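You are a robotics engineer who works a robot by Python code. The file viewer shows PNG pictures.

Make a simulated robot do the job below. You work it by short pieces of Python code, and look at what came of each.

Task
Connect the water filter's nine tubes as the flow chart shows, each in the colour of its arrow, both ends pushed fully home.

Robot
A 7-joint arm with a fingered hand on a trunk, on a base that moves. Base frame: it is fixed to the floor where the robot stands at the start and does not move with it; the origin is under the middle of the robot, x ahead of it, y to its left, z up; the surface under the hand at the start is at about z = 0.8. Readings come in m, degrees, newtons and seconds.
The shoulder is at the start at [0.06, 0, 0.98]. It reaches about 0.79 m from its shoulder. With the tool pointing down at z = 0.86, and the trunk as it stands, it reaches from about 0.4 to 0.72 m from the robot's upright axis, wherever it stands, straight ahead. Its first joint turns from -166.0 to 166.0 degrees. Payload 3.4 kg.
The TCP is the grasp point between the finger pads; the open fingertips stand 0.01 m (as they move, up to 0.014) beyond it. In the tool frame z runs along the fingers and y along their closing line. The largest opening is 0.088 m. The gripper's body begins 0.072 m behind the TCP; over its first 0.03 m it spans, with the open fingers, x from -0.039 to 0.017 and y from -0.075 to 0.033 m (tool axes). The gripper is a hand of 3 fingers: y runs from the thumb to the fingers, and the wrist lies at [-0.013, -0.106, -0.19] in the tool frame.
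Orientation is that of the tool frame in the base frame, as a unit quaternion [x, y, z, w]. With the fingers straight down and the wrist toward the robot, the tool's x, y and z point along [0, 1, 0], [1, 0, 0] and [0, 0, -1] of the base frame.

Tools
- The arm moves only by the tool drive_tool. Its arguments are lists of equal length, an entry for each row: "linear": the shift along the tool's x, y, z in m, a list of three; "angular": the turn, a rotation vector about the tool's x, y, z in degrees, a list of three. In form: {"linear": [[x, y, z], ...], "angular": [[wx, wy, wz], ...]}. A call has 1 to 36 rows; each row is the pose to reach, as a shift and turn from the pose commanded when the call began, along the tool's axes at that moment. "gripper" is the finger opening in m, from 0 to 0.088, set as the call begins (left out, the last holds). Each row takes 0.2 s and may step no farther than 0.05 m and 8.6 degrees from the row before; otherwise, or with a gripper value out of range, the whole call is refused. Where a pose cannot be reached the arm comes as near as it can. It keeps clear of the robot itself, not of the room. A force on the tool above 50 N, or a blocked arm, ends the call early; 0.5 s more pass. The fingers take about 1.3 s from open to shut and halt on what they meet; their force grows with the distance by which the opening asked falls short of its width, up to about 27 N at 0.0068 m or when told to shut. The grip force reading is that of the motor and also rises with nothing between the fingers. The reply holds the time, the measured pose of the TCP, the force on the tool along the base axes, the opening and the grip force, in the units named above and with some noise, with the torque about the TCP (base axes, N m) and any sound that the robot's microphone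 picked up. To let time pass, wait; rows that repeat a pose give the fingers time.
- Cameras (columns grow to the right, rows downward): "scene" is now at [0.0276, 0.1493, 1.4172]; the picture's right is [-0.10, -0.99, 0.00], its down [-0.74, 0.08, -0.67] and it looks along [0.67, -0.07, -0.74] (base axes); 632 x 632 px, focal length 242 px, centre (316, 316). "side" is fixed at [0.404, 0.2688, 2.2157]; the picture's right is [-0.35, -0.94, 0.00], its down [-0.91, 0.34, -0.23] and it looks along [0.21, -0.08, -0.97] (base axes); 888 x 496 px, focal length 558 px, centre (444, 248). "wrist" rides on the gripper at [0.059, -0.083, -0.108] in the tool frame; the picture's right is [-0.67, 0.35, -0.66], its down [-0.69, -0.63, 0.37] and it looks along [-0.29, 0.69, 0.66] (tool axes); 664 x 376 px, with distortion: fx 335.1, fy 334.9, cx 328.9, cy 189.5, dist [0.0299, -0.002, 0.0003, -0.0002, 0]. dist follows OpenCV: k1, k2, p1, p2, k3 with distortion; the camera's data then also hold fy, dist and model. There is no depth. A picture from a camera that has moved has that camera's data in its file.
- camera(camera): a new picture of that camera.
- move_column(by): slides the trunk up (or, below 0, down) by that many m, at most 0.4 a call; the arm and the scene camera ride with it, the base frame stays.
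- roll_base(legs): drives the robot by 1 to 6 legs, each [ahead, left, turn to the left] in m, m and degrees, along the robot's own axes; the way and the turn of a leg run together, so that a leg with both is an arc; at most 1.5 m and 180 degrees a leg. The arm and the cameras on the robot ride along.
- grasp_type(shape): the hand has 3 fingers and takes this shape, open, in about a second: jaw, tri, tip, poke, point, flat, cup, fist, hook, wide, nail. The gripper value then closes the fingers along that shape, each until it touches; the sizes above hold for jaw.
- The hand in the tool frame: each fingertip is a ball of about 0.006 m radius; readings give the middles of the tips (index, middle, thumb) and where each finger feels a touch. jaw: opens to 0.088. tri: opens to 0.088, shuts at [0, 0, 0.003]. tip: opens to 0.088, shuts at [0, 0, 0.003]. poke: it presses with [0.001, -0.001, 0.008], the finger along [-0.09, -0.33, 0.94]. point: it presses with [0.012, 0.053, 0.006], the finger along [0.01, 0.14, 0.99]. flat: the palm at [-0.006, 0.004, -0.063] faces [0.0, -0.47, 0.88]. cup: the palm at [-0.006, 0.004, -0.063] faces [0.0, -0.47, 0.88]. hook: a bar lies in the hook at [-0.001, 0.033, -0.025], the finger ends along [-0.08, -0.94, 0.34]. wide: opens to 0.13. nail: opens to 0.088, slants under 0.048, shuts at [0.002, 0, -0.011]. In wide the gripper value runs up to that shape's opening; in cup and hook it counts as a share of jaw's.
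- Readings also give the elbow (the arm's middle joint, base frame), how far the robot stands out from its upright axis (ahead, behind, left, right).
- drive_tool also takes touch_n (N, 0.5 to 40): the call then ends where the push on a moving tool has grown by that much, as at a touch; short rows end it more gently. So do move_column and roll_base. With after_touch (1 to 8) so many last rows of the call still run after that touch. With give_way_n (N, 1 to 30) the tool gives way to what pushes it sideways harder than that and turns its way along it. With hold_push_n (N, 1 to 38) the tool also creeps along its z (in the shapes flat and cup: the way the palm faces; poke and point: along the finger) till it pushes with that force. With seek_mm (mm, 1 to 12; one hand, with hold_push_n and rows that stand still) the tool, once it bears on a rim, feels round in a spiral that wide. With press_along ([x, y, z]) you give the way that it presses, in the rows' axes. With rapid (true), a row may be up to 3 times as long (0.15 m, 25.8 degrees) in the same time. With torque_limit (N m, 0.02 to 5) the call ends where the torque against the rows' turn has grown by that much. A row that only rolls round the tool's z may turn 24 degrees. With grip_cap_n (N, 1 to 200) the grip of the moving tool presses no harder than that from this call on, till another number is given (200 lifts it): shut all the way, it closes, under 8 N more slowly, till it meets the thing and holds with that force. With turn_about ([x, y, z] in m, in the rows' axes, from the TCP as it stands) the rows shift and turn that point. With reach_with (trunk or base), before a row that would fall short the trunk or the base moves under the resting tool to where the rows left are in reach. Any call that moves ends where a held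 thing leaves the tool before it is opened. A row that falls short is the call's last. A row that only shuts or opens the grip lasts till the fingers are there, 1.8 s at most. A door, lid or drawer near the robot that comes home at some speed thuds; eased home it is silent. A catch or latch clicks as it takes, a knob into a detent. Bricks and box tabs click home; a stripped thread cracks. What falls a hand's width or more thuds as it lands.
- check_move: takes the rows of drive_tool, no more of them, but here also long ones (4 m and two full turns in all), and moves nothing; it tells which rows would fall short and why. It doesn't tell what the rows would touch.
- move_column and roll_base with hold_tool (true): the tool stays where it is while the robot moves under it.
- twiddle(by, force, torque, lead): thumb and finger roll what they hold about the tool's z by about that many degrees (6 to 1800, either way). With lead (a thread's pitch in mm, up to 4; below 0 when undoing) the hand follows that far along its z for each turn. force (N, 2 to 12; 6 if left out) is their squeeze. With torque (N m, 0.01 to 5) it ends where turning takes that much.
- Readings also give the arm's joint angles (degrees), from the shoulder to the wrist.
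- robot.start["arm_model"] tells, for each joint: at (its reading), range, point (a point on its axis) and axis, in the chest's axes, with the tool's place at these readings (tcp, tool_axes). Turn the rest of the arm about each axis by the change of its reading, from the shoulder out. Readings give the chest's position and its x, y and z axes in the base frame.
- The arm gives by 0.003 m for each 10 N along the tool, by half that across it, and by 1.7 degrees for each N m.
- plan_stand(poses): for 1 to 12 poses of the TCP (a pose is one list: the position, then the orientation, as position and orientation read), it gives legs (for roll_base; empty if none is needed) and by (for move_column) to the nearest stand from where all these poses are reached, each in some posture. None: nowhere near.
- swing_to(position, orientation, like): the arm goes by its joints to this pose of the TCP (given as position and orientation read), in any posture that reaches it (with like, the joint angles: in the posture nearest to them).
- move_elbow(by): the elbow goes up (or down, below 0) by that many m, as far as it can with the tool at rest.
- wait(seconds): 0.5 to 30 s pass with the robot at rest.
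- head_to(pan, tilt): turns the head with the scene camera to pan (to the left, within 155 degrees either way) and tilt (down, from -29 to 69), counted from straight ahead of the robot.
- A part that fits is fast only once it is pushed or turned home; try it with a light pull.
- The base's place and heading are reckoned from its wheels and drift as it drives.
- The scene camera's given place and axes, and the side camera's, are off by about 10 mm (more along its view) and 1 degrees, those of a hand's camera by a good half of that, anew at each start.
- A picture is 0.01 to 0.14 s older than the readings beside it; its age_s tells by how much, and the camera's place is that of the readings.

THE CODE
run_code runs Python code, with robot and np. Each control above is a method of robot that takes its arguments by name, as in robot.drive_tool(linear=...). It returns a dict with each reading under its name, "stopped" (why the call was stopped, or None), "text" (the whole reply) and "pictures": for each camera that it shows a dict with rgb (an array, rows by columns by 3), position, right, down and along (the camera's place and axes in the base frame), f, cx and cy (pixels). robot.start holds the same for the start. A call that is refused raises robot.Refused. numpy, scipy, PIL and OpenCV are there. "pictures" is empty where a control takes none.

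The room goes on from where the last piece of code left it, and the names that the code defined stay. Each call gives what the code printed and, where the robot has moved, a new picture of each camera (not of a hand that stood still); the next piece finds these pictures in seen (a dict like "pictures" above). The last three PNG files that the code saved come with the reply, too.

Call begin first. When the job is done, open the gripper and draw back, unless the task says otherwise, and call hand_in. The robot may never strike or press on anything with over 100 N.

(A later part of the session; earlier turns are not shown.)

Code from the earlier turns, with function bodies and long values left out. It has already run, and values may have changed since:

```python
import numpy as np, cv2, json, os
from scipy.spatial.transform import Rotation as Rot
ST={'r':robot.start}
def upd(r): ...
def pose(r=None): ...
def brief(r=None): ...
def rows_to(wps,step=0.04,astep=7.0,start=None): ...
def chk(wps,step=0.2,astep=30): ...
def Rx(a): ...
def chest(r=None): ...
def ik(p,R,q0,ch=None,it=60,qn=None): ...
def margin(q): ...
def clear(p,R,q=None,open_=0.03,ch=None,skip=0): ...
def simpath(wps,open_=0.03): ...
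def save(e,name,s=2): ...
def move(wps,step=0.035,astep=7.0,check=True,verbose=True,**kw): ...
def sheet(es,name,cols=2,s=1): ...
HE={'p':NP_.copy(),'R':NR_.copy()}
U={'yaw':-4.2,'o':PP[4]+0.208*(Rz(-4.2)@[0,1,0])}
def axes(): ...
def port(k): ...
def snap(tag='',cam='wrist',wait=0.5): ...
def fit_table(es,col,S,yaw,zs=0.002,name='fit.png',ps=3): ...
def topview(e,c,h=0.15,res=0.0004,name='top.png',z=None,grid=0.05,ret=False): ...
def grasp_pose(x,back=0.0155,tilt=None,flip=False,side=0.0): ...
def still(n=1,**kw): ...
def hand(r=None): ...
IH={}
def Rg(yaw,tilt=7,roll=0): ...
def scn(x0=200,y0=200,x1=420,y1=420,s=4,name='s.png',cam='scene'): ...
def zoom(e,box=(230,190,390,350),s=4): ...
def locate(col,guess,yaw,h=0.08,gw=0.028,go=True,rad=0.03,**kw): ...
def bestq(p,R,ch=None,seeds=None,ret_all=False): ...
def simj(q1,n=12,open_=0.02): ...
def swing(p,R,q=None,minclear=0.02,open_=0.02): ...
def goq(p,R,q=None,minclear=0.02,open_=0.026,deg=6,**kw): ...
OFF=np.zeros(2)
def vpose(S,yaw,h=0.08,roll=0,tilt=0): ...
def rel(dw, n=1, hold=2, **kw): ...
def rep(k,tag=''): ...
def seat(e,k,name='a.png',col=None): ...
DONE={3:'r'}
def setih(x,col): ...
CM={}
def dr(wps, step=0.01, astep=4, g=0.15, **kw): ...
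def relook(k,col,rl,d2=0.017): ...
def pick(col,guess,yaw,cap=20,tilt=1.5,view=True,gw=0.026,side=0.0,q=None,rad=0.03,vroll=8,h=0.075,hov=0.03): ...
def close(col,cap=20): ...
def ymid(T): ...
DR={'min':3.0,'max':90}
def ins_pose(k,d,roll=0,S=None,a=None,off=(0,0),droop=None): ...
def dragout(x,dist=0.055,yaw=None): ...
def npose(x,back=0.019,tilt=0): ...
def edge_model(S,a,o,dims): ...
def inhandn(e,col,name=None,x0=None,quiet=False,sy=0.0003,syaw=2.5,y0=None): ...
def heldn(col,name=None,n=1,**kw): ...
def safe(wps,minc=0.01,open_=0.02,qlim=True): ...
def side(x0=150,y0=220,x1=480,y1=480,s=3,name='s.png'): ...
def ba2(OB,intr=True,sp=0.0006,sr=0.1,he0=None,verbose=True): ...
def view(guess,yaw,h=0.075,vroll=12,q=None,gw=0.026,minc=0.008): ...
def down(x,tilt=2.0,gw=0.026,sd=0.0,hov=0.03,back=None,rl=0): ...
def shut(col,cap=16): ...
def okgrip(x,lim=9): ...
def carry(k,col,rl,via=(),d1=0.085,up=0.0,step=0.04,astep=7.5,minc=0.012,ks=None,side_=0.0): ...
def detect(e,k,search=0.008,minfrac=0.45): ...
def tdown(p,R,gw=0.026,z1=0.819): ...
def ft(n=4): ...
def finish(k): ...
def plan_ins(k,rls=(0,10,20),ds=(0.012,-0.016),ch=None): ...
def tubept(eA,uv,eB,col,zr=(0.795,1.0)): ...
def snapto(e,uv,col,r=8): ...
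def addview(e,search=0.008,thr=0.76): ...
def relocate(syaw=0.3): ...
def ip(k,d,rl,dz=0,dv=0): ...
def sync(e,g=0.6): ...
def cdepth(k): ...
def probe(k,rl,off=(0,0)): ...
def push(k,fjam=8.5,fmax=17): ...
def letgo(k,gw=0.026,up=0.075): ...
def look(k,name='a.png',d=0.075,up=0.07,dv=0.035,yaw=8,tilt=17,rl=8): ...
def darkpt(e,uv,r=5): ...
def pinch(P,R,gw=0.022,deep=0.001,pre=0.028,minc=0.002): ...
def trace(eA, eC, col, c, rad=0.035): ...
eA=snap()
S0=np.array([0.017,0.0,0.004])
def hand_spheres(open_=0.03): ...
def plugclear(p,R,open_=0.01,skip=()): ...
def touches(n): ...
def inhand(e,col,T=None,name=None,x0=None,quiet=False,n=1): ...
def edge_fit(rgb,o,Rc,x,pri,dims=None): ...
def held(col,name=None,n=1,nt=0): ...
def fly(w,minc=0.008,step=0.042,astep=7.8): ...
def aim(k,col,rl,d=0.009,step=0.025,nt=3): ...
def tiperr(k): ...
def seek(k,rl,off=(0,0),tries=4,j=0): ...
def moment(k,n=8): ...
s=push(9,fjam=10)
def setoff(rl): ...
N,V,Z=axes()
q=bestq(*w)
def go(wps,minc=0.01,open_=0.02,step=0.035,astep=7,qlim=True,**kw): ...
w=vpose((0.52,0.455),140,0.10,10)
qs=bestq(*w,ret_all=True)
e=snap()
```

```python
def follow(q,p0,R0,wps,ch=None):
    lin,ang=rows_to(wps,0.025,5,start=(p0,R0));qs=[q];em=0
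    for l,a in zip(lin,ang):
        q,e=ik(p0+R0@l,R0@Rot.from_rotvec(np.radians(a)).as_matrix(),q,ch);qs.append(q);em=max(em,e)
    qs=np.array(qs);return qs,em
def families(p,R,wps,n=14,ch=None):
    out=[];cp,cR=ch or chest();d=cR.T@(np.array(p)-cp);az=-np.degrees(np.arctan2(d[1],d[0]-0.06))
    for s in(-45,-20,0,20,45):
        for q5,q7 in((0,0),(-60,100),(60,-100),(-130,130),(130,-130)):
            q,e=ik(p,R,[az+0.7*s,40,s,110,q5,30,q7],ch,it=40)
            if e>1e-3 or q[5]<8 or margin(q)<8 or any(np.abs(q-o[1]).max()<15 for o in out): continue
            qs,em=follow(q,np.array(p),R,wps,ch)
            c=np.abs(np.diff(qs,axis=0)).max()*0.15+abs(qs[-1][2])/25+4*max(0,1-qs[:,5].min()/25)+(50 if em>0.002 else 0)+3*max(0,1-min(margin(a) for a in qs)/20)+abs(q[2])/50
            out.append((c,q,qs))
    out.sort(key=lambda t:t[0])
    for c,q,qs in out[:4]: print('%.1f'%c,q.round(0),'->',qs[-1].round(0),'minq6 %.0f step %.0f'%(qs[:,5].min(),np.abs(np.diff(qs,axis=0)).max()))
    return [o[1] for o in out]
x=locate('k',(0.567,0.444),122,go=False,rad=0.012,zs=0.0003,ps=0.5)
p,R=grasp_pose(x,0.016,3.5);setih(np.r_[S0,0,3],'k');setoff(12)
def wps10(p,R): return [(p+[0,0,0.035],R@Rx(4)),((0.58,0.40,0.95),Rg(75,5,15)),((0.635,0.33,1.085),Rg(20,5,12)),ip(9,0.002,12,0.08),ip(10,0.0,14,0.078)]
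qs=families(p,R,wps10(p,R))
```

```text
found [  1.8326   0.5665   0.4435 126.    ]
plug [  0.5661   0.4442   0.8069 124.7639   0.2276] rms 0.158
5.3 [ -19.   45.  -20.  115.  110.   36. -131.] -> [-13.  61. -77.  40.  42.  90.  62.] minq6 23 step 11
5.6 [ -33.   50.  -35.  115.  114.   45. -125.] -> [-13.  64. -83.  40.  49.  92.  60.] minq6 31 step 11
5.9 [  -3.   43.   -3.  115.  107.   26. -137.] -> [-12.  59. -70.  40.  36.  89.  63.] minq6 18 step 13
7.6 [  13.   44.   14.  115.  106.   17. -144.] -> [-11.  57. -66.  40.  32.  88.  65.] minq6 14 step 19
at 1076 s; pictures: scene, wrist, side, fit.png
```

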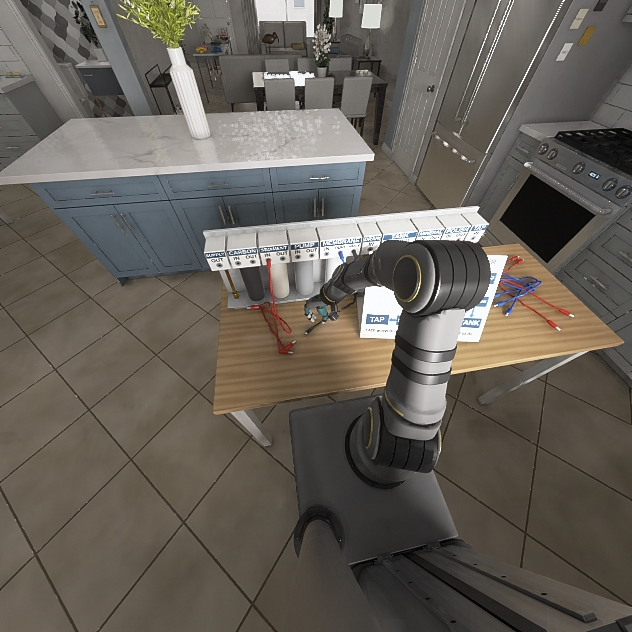

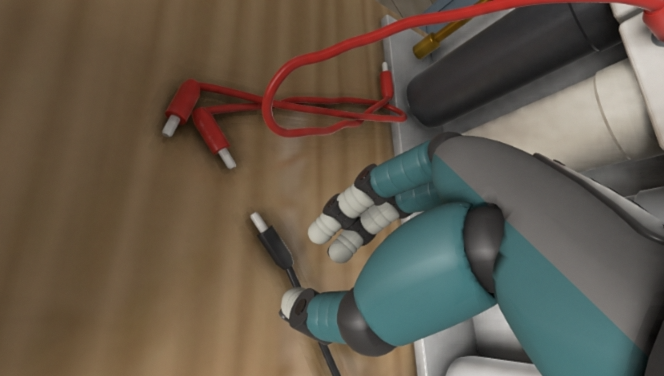

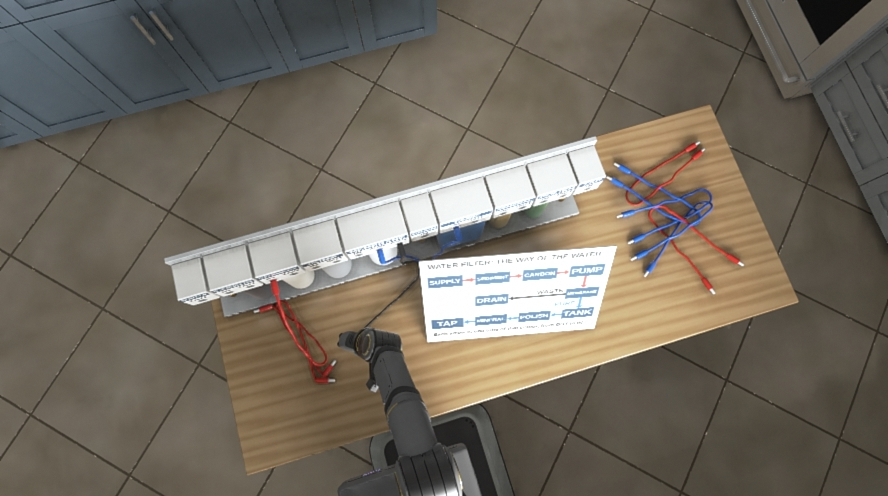

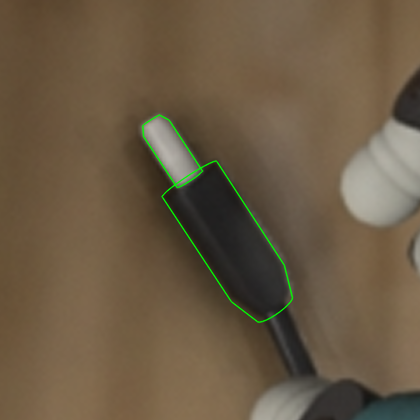

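```python
def hover(x,q,back=0.016,tilt=3.5,h=0.065,col='k',**kw):
    p,R=grasp_pose(x,back,tilt);qh=ik(p+[0,0,h],R,q)[0];swing(p+[0,0,h],R,qh,minclear=0.012)
    e=snap();return fit_table([e],col,x[:2],x[3],**kw)
def shut(col,cap=16):
    still(3,gripper=0.0,grip_cap_n=cap);IH.clear();IH['x']=np.array([0.016,-0.001,0.004,0,3]);x,e=held(col,'ih.png',1,2);return x
x2=hover(x,qs[0],zs=0.0003,ps=0.5)
ok=down(x2,tilt=3.5,back=0.016,gw=0.024)
x=shut('k') if ok else None
if okgrip(x):
    fly(wps10(*pose()));x,e=held('k','ih.png',1,2);hand();CM['c']=e['tp'];brief();scn(250,200,430,380,4)
```

```text
t 1077.5 p [0.5749 0.4311 0.8753] x [-0.57   0.82   0.056] z [-0.032  0.046 -0.998] F [0.5, 0.0, 0.3] w 0.0248 gf 0.0 q [-19.1, 32.3, -20.3, 118.8, 93.8, 32.3, -116.8] stop None
plug [  0.5659   0.4446   0.8067 125.086    0.5382] rms 0.157
down at 0.8102 q [-16.7, 44.1, -17.2, 115.7, 109.3, 34.3, -132.6]
  ih tip [28.8  3.7  7.6] yaw 8.7 pitch 7.7 z0 3.6 Sx 14.2 ty 10.3 y0 -0.6 zt 2.4 res 0.28 w 0.79
({'table': 0.0227, 'unit': 0.0293, 'chart': 0.0352}, 0.0001, array([-22.,  55., -76.,  58.,  42.,  75.,  52.]), 29.1)
  ih tip [31.3  0.6  1.6] yaw 3.3 pitch -4.3 z0 3.9 Sx 16.4 ty 5.4 y0 -1.2 zt 2.9 res 0.40 w 0.94
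w 0.0089 gf 16.3 tips [[0.0045, 0.0101, 0.003], [-0.0091, 0.0089, 0.0032], [0.0015, -0.011, 0.0021]] touch [[0.005, 0.006, 0.0025], [-0.0081, 0.0045, 0.0031], [0.0007, -0.0084, 0.0028]] stop None snd []
t 1092.5 p [0.6836 0.1861 1.1005] x [0.985 0.056 0.162] z [ 0.143  0.247 -0.958] F [-0.1, -0.2, 0.4] w 0.0089 gf 16.3 q [-20.8, 55.5, -74.6, 56.9, 40.9, 75.5, 52.8] stop None
at 1092 s; pictures: scene, wrist, side, fit.png, ih.png, s.png
```

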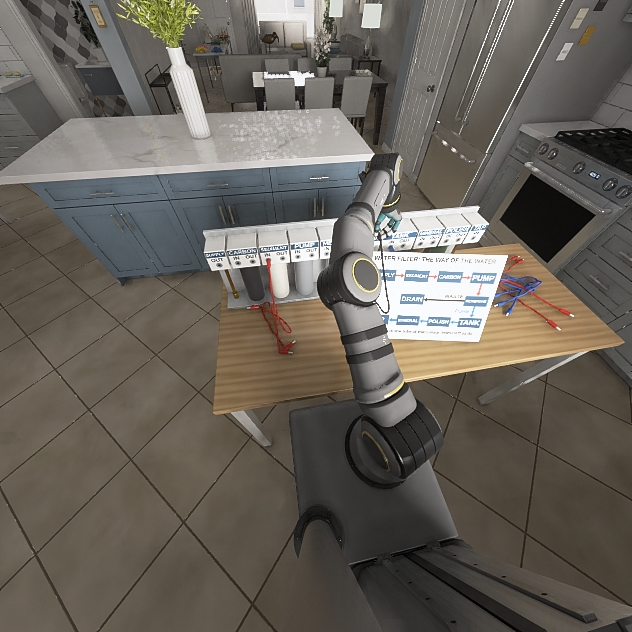

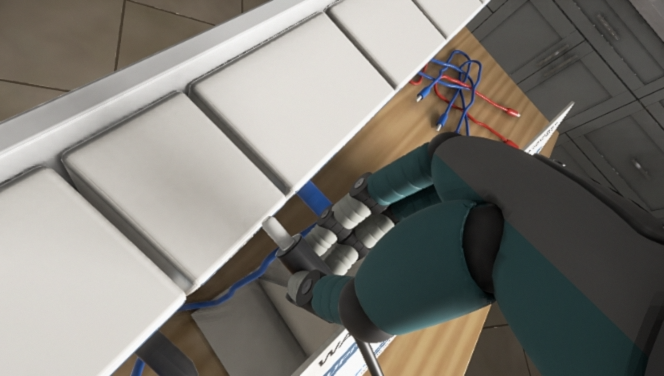

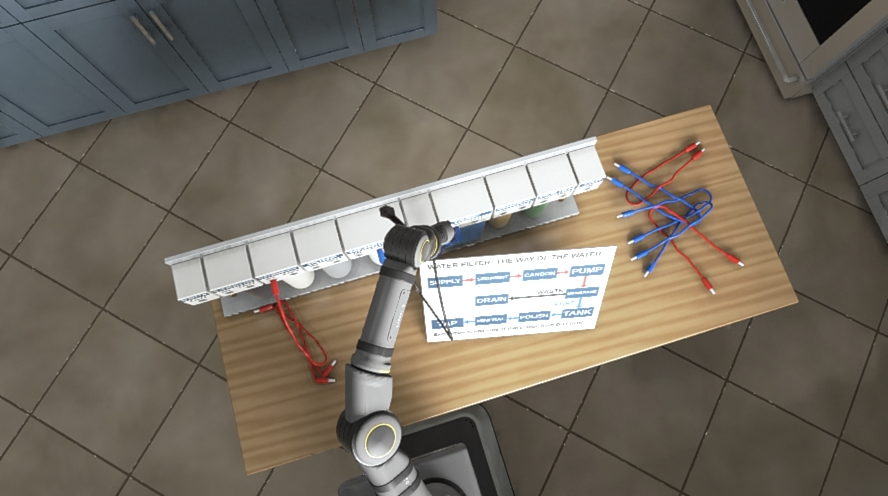

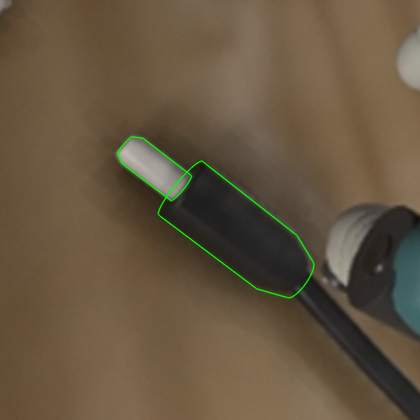

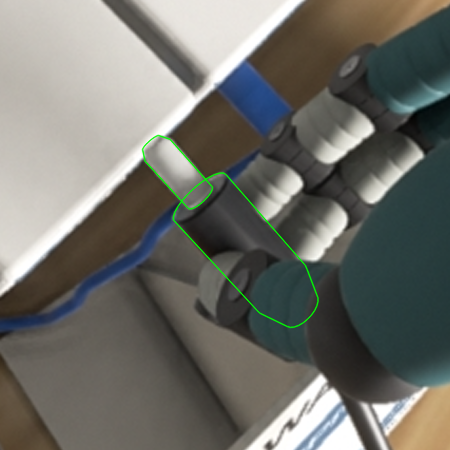

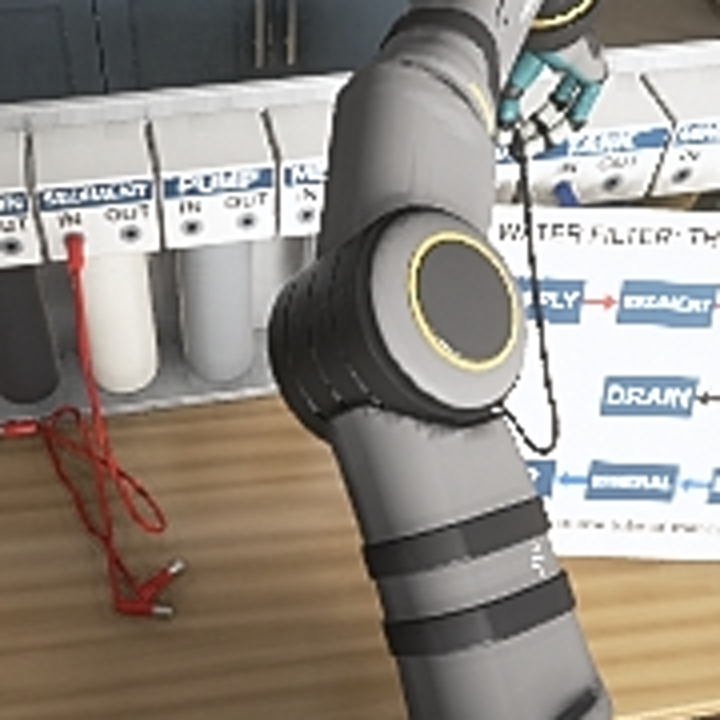

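```python
fly([ip(9,0.012,10,0.075,0.02),ip(8,0.016,8,0.045,0.0),ip(8,0.012,8,0.034,0.005)],minc=0.004,step=0.03)
upd(robot.wait(seconds=1));x,e=held('k','ih.png',1,2);hand();CM['c']=e['tp'];brief();scn(250,200,430,380,4)
```

```text
({'table': 0.2537, 'unit': 0.0277, 'chart': 0.029}, 0.0, array([-34.,  64., -77.,  53.,  34.,  87.,  67.]), 22.3)
  ih tip [30.6  0.6  2.5] yaw 3.3 pitch -2.5 z0 3.8 Sx 15.6 ty 5.1 y0 -1.2 zt 3.4 res 0.46 w 0.96
w 0.0089 gf 15.5 tips [[0.0048, 0.0092, 0.0027], [-0.0091, 0.0089, 0.0032], [0.0001, -0.0113, 0.0019]] touch [[0.0047, 0.0067, 0.0036], [-0.009, 0.0051, 0.0035], [-0.0006, -0.0081, 0.0028]] stop None snd []
t 1097.7 p [0.6741 0.3011 1.0633] x [ 0.999  0.009 -0.041] z [-0.042  0.14  -0.989] F [-0.1, 0.3, 0.2] w 0.0089 gf 15.5 q [-34.7, 64.3, -79.2, 53.9, 35.5, 87.6, 66.5] stop None
at 1098 s; pictures: scene, wrist, side, ih.png, s.png
```

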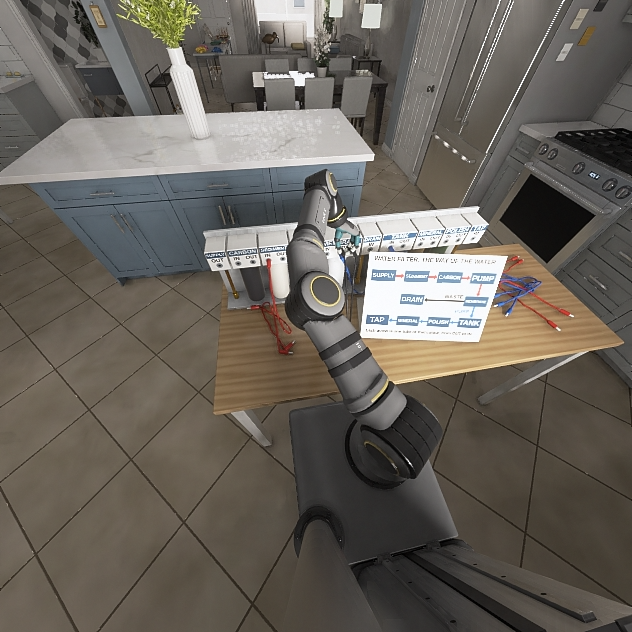

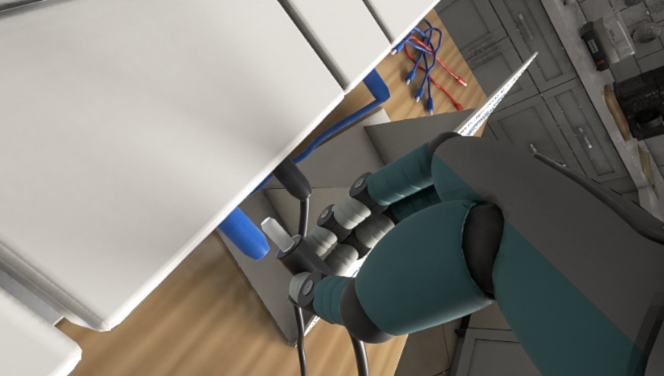

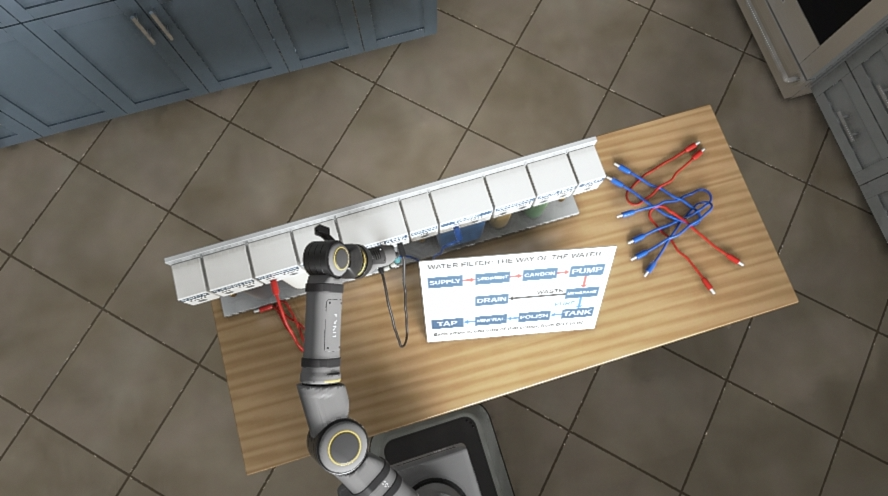

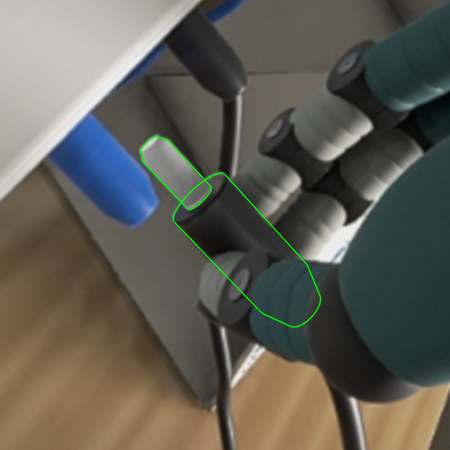

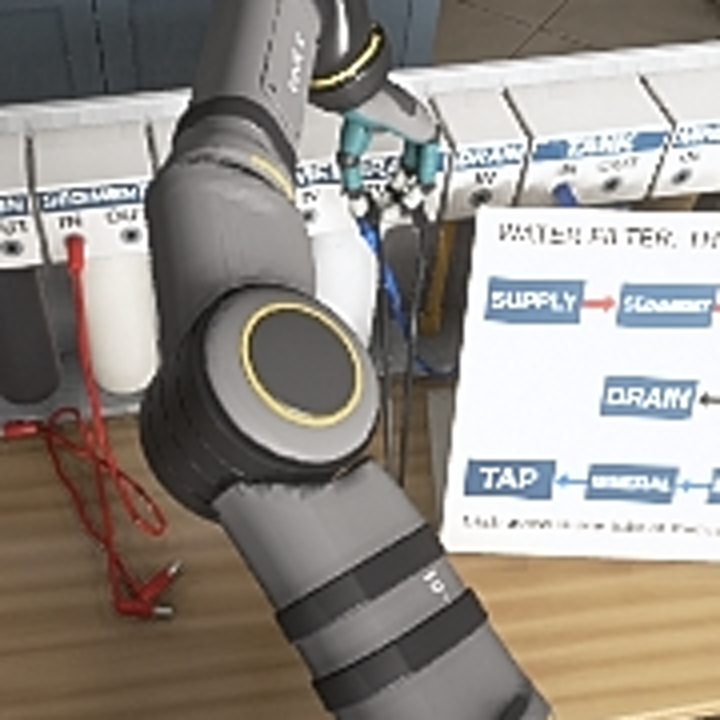

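```python
w=[ip(8,0.006,8,0.026,-0.01),ip(9,0.005,10,0.026),ip(10,0.005,12,0.022,0.012),ip(10,0.006,12,0.0)]
s=simpath(w,0.01);print(s)
assert s[0]['chart']>0.004
r=dr(w,step=0.016,astep=4,g=0,touch_n=4);print(r['stopped'])
x,e=held('k','ih.png',2,4);print(sync(e));hand();brief();side(330,215,520,380,5)
```

```text
({'table': 0.2195, 'unit': 0.0185, 'chart': 0.0066}, 0.0, array([-19.,  66., -74.,  53.,  40.,  80.,  56.]), 29.3)
None
  ih tip [30.7  0.4 -0.9] yaw 2.3 pitch -11.7 z0 5.4 Sx 16.0 ty 3.3 y0 -0.8 zt 3.5 res 0.20 w 0.75
[-1.4 -1.5 -0.2]
w 0.0089 gf 16.4 tips [[0.005, 0.0092, 0.0031], [-0.0085, 0.0073, 0.0022], [0.0001, -0.0113, 0.0019]] touch [[0.0046, 0.006, 0.0032], [-0.0094, 0.0049, 0.0042], [0.0014, -0.0074, 0.0033]] stop None snd []
t 1106.8 p [0.6741 0.1878 1.0271] x [ 1.     0.008 -0.021] z [-0.023  0.209 -0.978] F [0.6, -0.4, -0.7] w 0.0089 gf 16.4 q [-19.0, 65.0, -72.5, 53.4, 38.3, 79.0, 57.0] stop None
at 1107 s; pictures: scene, wrist, side, ih.png, s.png
```

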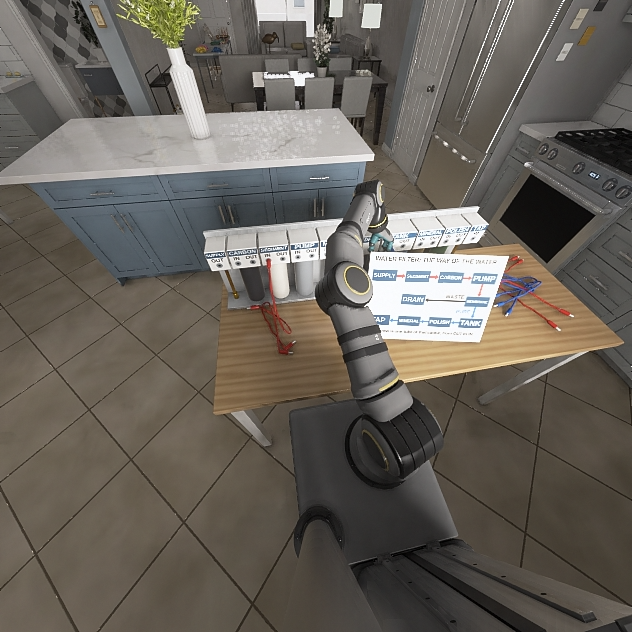

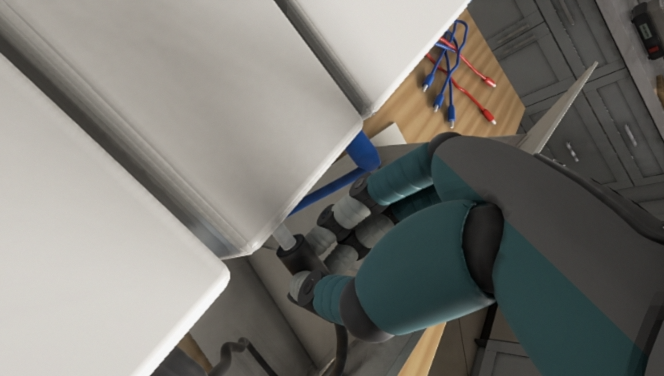

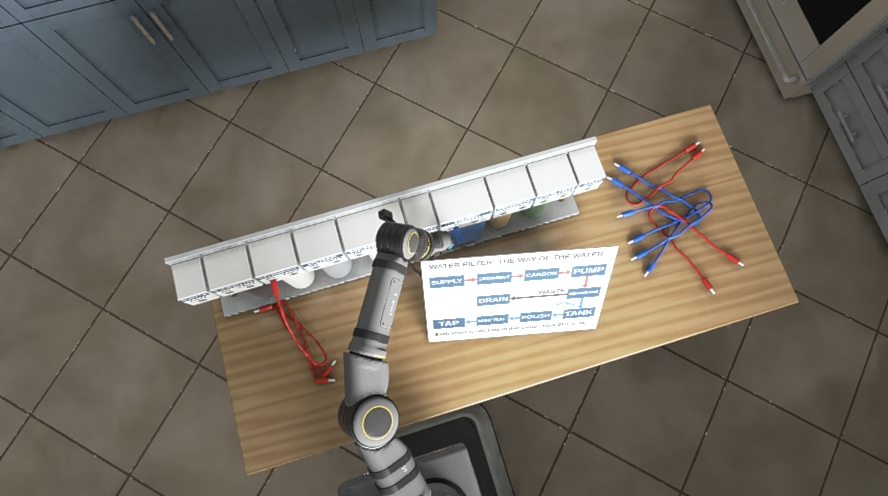

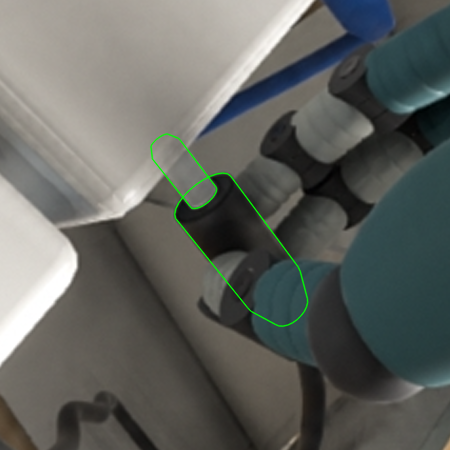

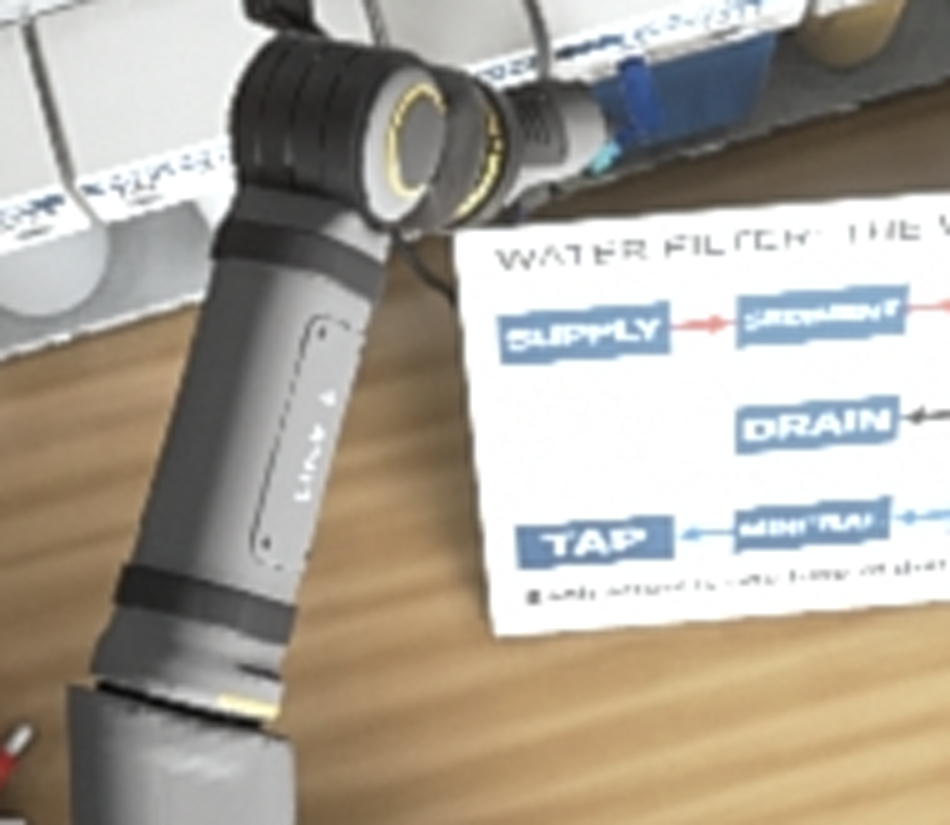

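```python
for mn in (-11,-9,-7):
    DR['min']=mn
    for d in (0.004,-0.010):
        p,R=ins_pose(10,d,12);q,er=ik(p,R,ST['r']['joint angles']);print(mn,d,q.round(0),round(er,4),clear(p,R,q,0.01),plugclear(p,R),chk([(p,R)]).split('\n')[0][:80])
sheet([zoom(e,(240,200,380,340),6)],'a.png',1)
s0=robot.start['pictures']['side']['rgb'];s1=robot.camera(camera='side')['pictures']['side']['rgb']
def chartshift():
    s1=robot.camera(camera='side')['pictures']['side']['rgb'];g0=s0.mean(2).astype('f4');g1=s1.mean(2).astype('f4');out=[]
    for (x0,y0,x1,y1) in((428,316,470,340),(565,250,608,280),(560,305,594,326)):
        m=cv2.matchTemplate(cv2.resize(g1[y0-8:y1+8,x0-8:x1+8],None,fx=5,fy=5,interpolation=cv2.INTER_CUBIC),cv2.resize(g0[y0:y1,x0:x1],None,fx=5,fy=5,interpolation=cv2.INTER_CUBIC),cv2.TM_CCOEFF_NORMED);_,v,_,l=cv2.minMaxLoc(m);out.append((round(v,2),round((l[0]/5-8)*2.4,1),round((l[1]/5-8)*2.4,1)))
    return out
print('chart shift mm (score,right,down)',chartshift())
```

```text
-11 0.004 [ -4.  72. -69.  24.  38.  97.  61.] 0.0002 {'table': 0.22, 'unit': 0.0112, 'chart': 0.0225} {} every row is in reach
-11 -0.01 [ -4.  72. -70.  23.  38.  96.  61.] 0.0109 {'table': 0.22, 'unit': -0.0028, 'chart': 0.0356} {} would fall short: row 1 (row 1: the arm is stretched; short by 0.006 m and 2.0 d
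-9 0.004 [ -9.  70. -70.  34.  37.  92.  60.] 0.0001 {'table': 0.2191, 'unit': 0.0128, 'chart': 0.0207} {} every row is in reach
-9 -0.01 [ -1.  74. -69.  18.  39.  97.  64.] 0.0041 {'table': 0.2191, 'unit': -0.0012, 'chart': 0.0338} {} would fall short: row 1 (row 1: the arm is stretched; short by 0.005 m and 2.0 d
-7 0.004 [-12.  68. -71.  40.  37.  88.  59.] 0.0 {'table': 0.2183, 'unit': 0.0144, 'chart': 0.0189} {} every row is in reach
-7 -0.01 [ -4.  72. -69.  24.  39.  94.  64.] 0.0002 {'table': 0.2183, 'unit': 0.0004, 'chart': 0.0321} {} every row is in reach
chart shift mm (score,right,down) [(0.96, 3.4, 0.0), (0.96, 4.3, 0.5), (0.95, 3.8, 0.5)]
at 1107 s; pictures: scene, wrist, side, a.png
```

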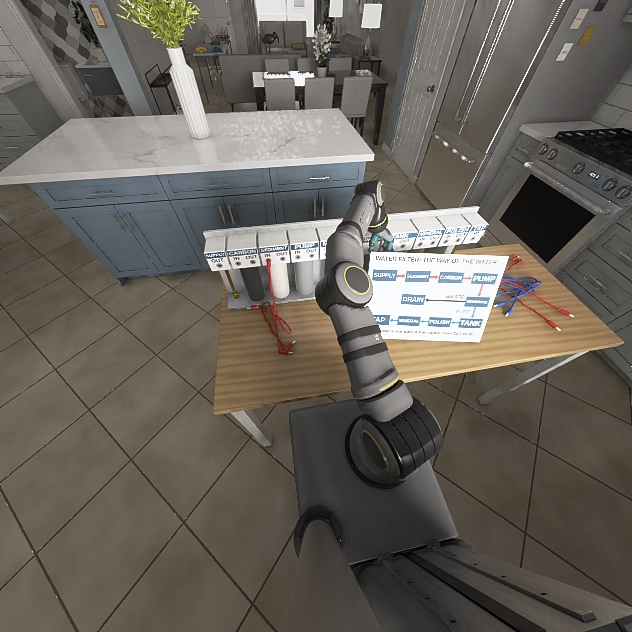

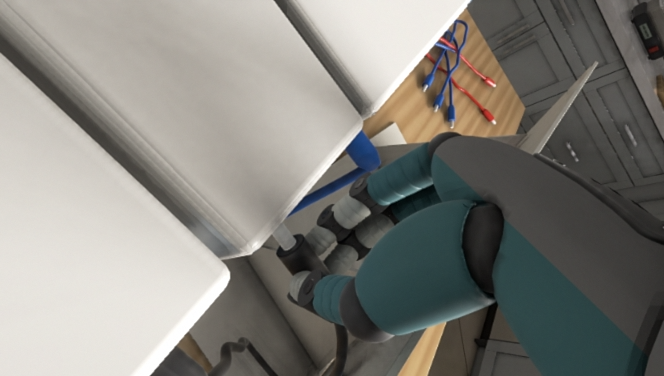

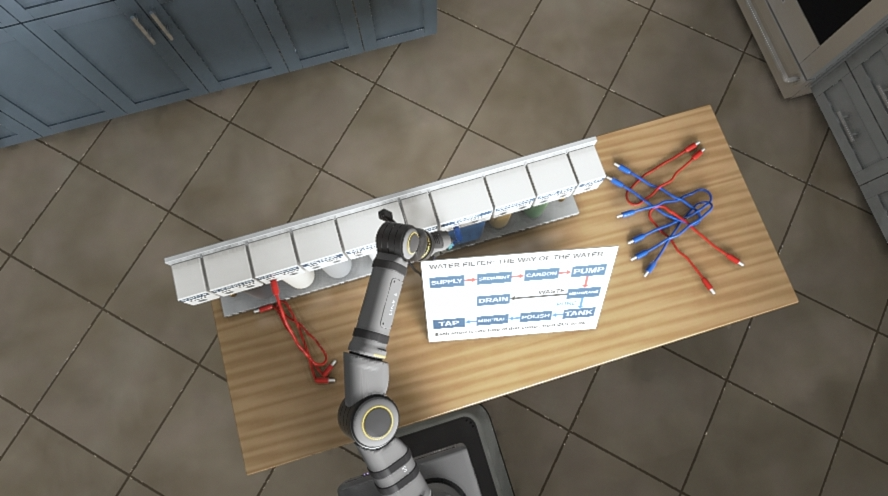

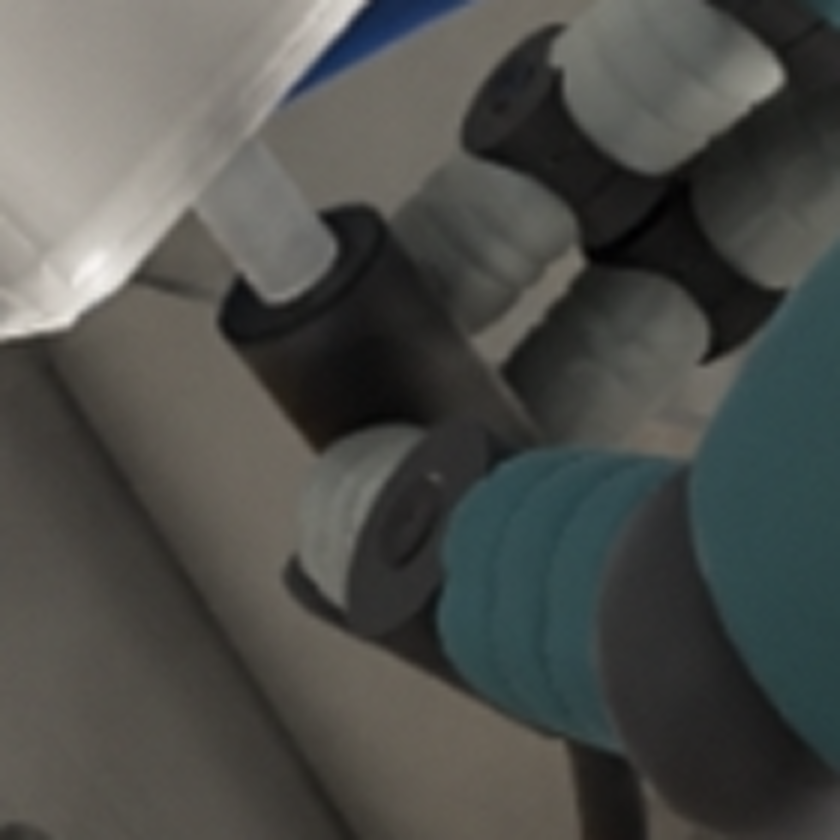

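```python
DR['min']=-10
for rl in (4,0,-5):
    for d in (0.004,-0.010):
        p,R=ins_pose(10,d,rl);q,er=ik(p,R,ST['r']['joint angles']);print(rl,d,q.round(0),round(er,4),clear(p,R,q,0.01),plugclear(p,R),chk([(p,R)]).split('\n')[0][:80],'cam',((p+R@HE['p']-port(10))*1000).round(0))
# height of the back board, from two earlier views
print(ST['r']['trunk travel left (down, up)'])
```

```text
4 0.004 [-14.  72. -74.  36.  33.  90.  61.] 0.0 {'table': 0.2212, 'unit': 0.012, 'chart': 0.0194} {} every row is in reach cam [ 45.  71. 110.]
4 -0.01 [ -2.  76. -72.  14.  35.  98.  67.] 0.0019 {'table': 0.2212, 'unit': -0.002, 'chart': 0.033} {} every row is in reach cam [ 59.  70. 110.]
0 0.004 [-16.  73. -76.  39.  31.  88.  62.] 0.0 {'table': 0.222, 'unit': 0.012, 'chart': 0.0187} {} every row is in reach cam [ 45.  79. 104.]
0 -0.01 [ -5.  76. -74.  17.  33.  96.  68.] 0.0002 {'table': 0.222, 'unit': -0.002, 'chart': 0.0325} {} every row is in reach cam [ 59.  78. 104.]
-5 0.004 [-20.  74. -78.  41.  29.  86.  64.] 0.0 {'table': 0.222, 'unit': 0.012, 'chart': 0.0184} {9: 0.0275} every row is in reach cam [46. 87. 97.]
-5 -0.01 [-11.  76. -77.  25.  30.  92.  68.] 0.0001 {'table': 0.222, 'unit': -0.002, 'chart': 0.0323} {9: 0.0275} every row is in reach cam [60. 86. 97.]
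[-0.579, 0.011]
at 1107 s; pictures: scene, wrist, side
```

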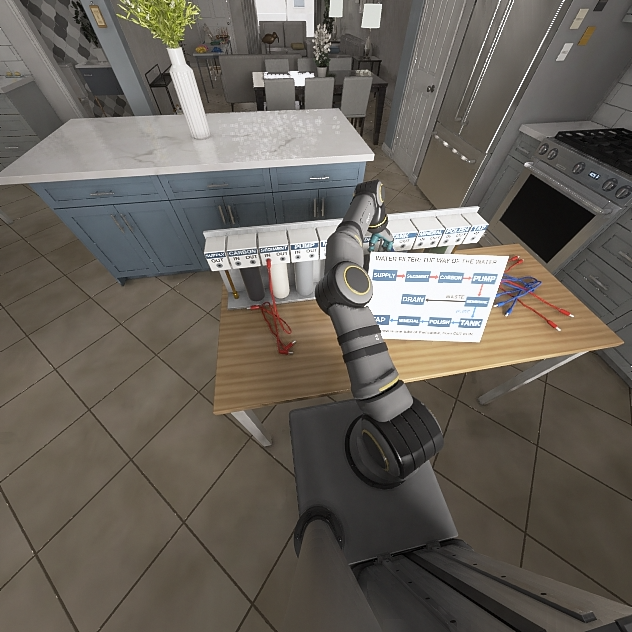

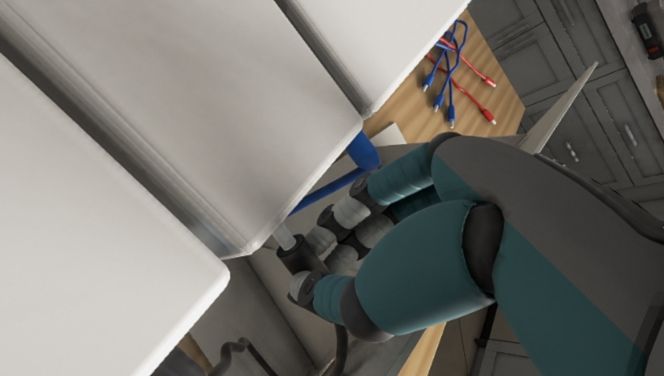

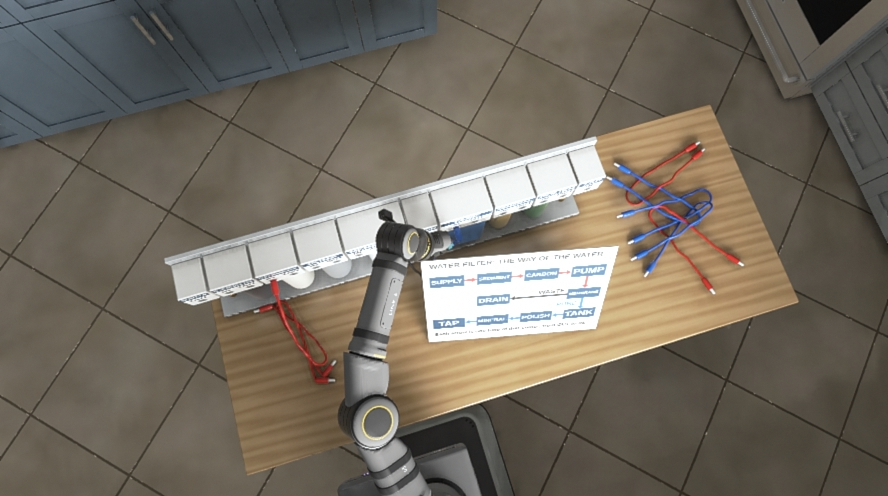

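```python
setoff(-3);DR['min']=-10
r=dr(ins_pose(10,0.005,-3),step=0.01,astep=6,g=0)
x,e=held('k','ih.png',2,2);print(sync(e));hand()
if x is not None and x[4]>-17 and not IH['off']: ok,off=seek(10,-3,tries=2)
```

```text
NOT HELD None 0.0001
[ 0.   1.  -1.6]
w 0.0001 gf 16.1 tips [[0.0054, 0.0012, 0.0031], [-0.0095, 0.0017, 0.0033], [-0.0016, 0.0015, 0.0009]] touch None stop None snd []
at 1112 s; pictures: scene, wrist, side
```

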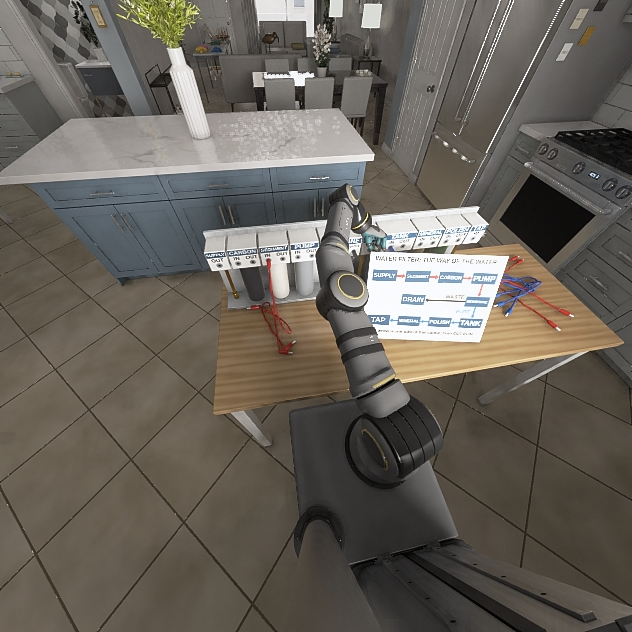

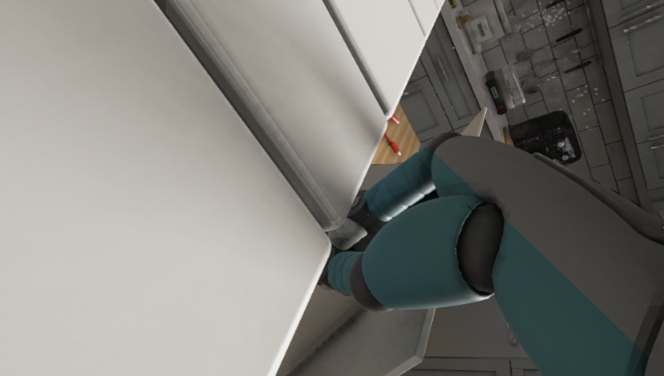

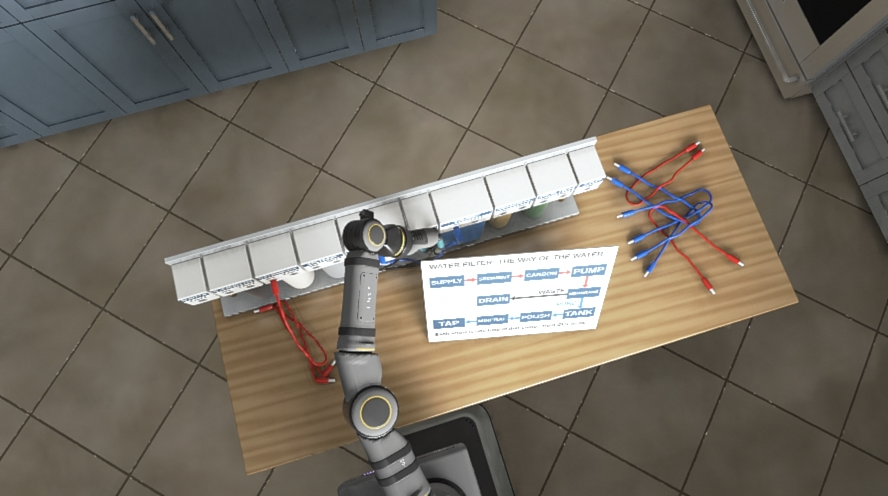

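```python
DR['min']=-3;p,R=pose();N,V,Z=axes()
w=[(p+Z*0.03-N*0.003,Rg(U['yaw'],-3,0)),(p+Z*0.08-N*0.005,Rg(U['yaw'],3,5))];print(simpath(w,0.0));move(w,step=0.015,verbose=False)
go([((0.62,0.30,1.11),Rg(5,12,8)),((0.57,0.38,1.0),Rg(10,10,10))],qlim=False,gripper=0.026);brief()
eA=snap();save(eA,'a.png',1.6);scn(270,220,420,370,5)
```

```text
({'table': 0.2367, 'unit': 0.0205, 'chart': 0.0115}, 0.0, array([-23.,  60., -79.,  52.,  33.,  83.,  62.]), 30.9)
t 1115.2 p [0.676  0.1908 1.027 ] x [ 0.983 -0.026 -0.183] z [-0.184 -0.046 -0.982] F [0.2, -0.4, 0.3] w 0.0001 gf 15.8 q [-17.8, 73.5, -76.7, 39.1, 29.0, 87.5, 63.8] stop stopped in row 1: the held thing left the tool; the commanded pose is now the measured one
UNSAFE ({'table': 0.1908, 'unit': 0.027, 'chart': -0.0052}, 0.0001, array([-81.,  54., -88., 112.,  36.,  53.,  64.]), 34.0)
Traceback (most recent call last):
  File "code185", line 3, in <module>
    go([((0.62,0.30,1.11),Rg(5,12,8)),((0.57,0.38,1.0),Rg(10,10,10))],qlim=False,gripper=0.026);brief()
    ~~^^^^^^^^^^^^^^^^^^^^^^^^^^^^^^^^^^^^^^^^^^^^^^^^^^^^^^^^^^^^^^^^^^^^^^^^^^^^^^^^^^^^^^^^^
  File "code177", line 2, in go
    safe(wps,minc,open_,qlim);r=move(wps,step=step,astep=astep,verbose=False,**kw);assert not r['stopped'],r['stopped'];return r
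    ~~~~^^^^^^^^^^^^^^^^^^^^^
  File "code100", line 5, in safe
    assert ok
           ^^
AssertionError
at 1116 s; pictures: scene, wrist, side
```

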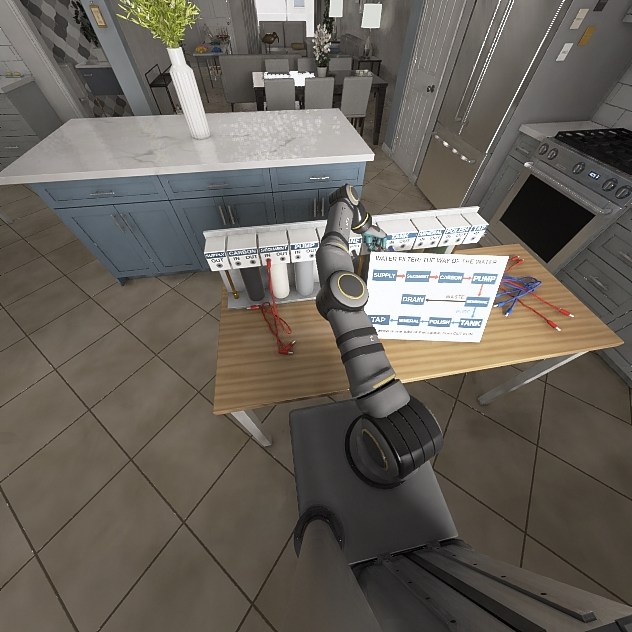

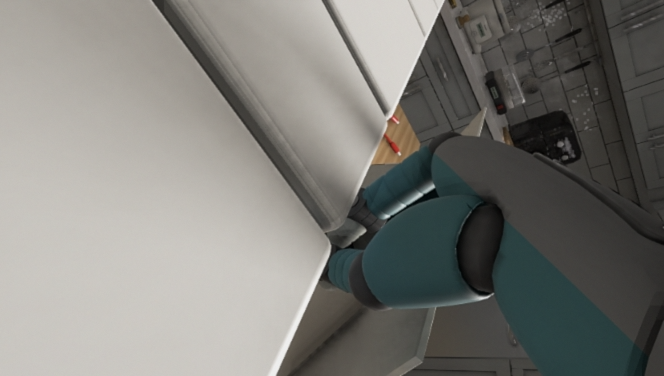

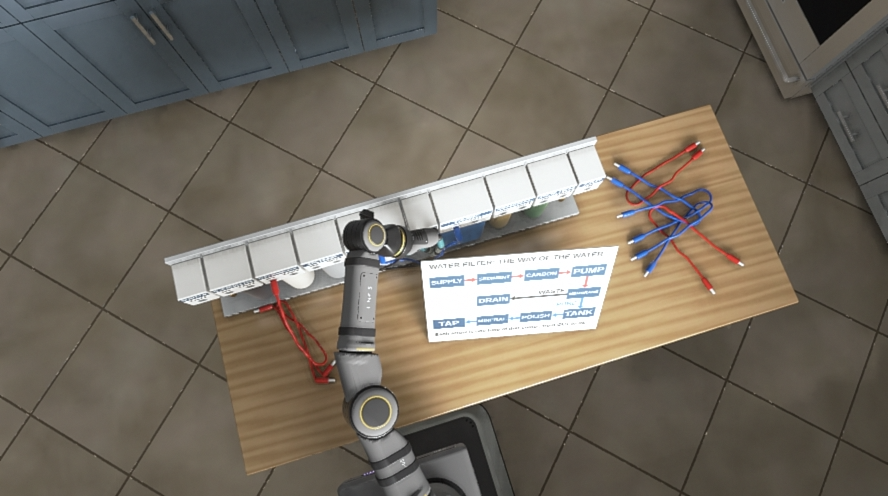

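```python
p,R=pose()
w=[(p+Z*0.03-N*0.003,Rg(U['yaw'],-3,0)),(p+Z*0.08-N*0.005,Rg(U['yaw'],3,5))];go(w,minc=0.005,open_=0.0,step=0.015,qlim=False)
go([((0.62,0.30,1.11),Rg(5,12,8)),((0.57,0.38,1.0),Rg(10,10,10))],qlim=False,gripper=0.026);brief()
eA=snap();save(eA,'a.png',1.6);scn(270,220,420,370,5)
```

```text
t 1123.1 p [0.5704 0.3803 1.0007] x [0.975 0.135 0.174] z [ 0.146  0.194 -0.97 ] F [0.3, -0.2, 0.5] w 0.0268 gf 0.0 q [-80.6, 53.7, -87.3, 111.4, 36.2, 53.0, 65.0] stop None
at 1124 s; pictures: scene, wrist, side, a.png, s.png
```

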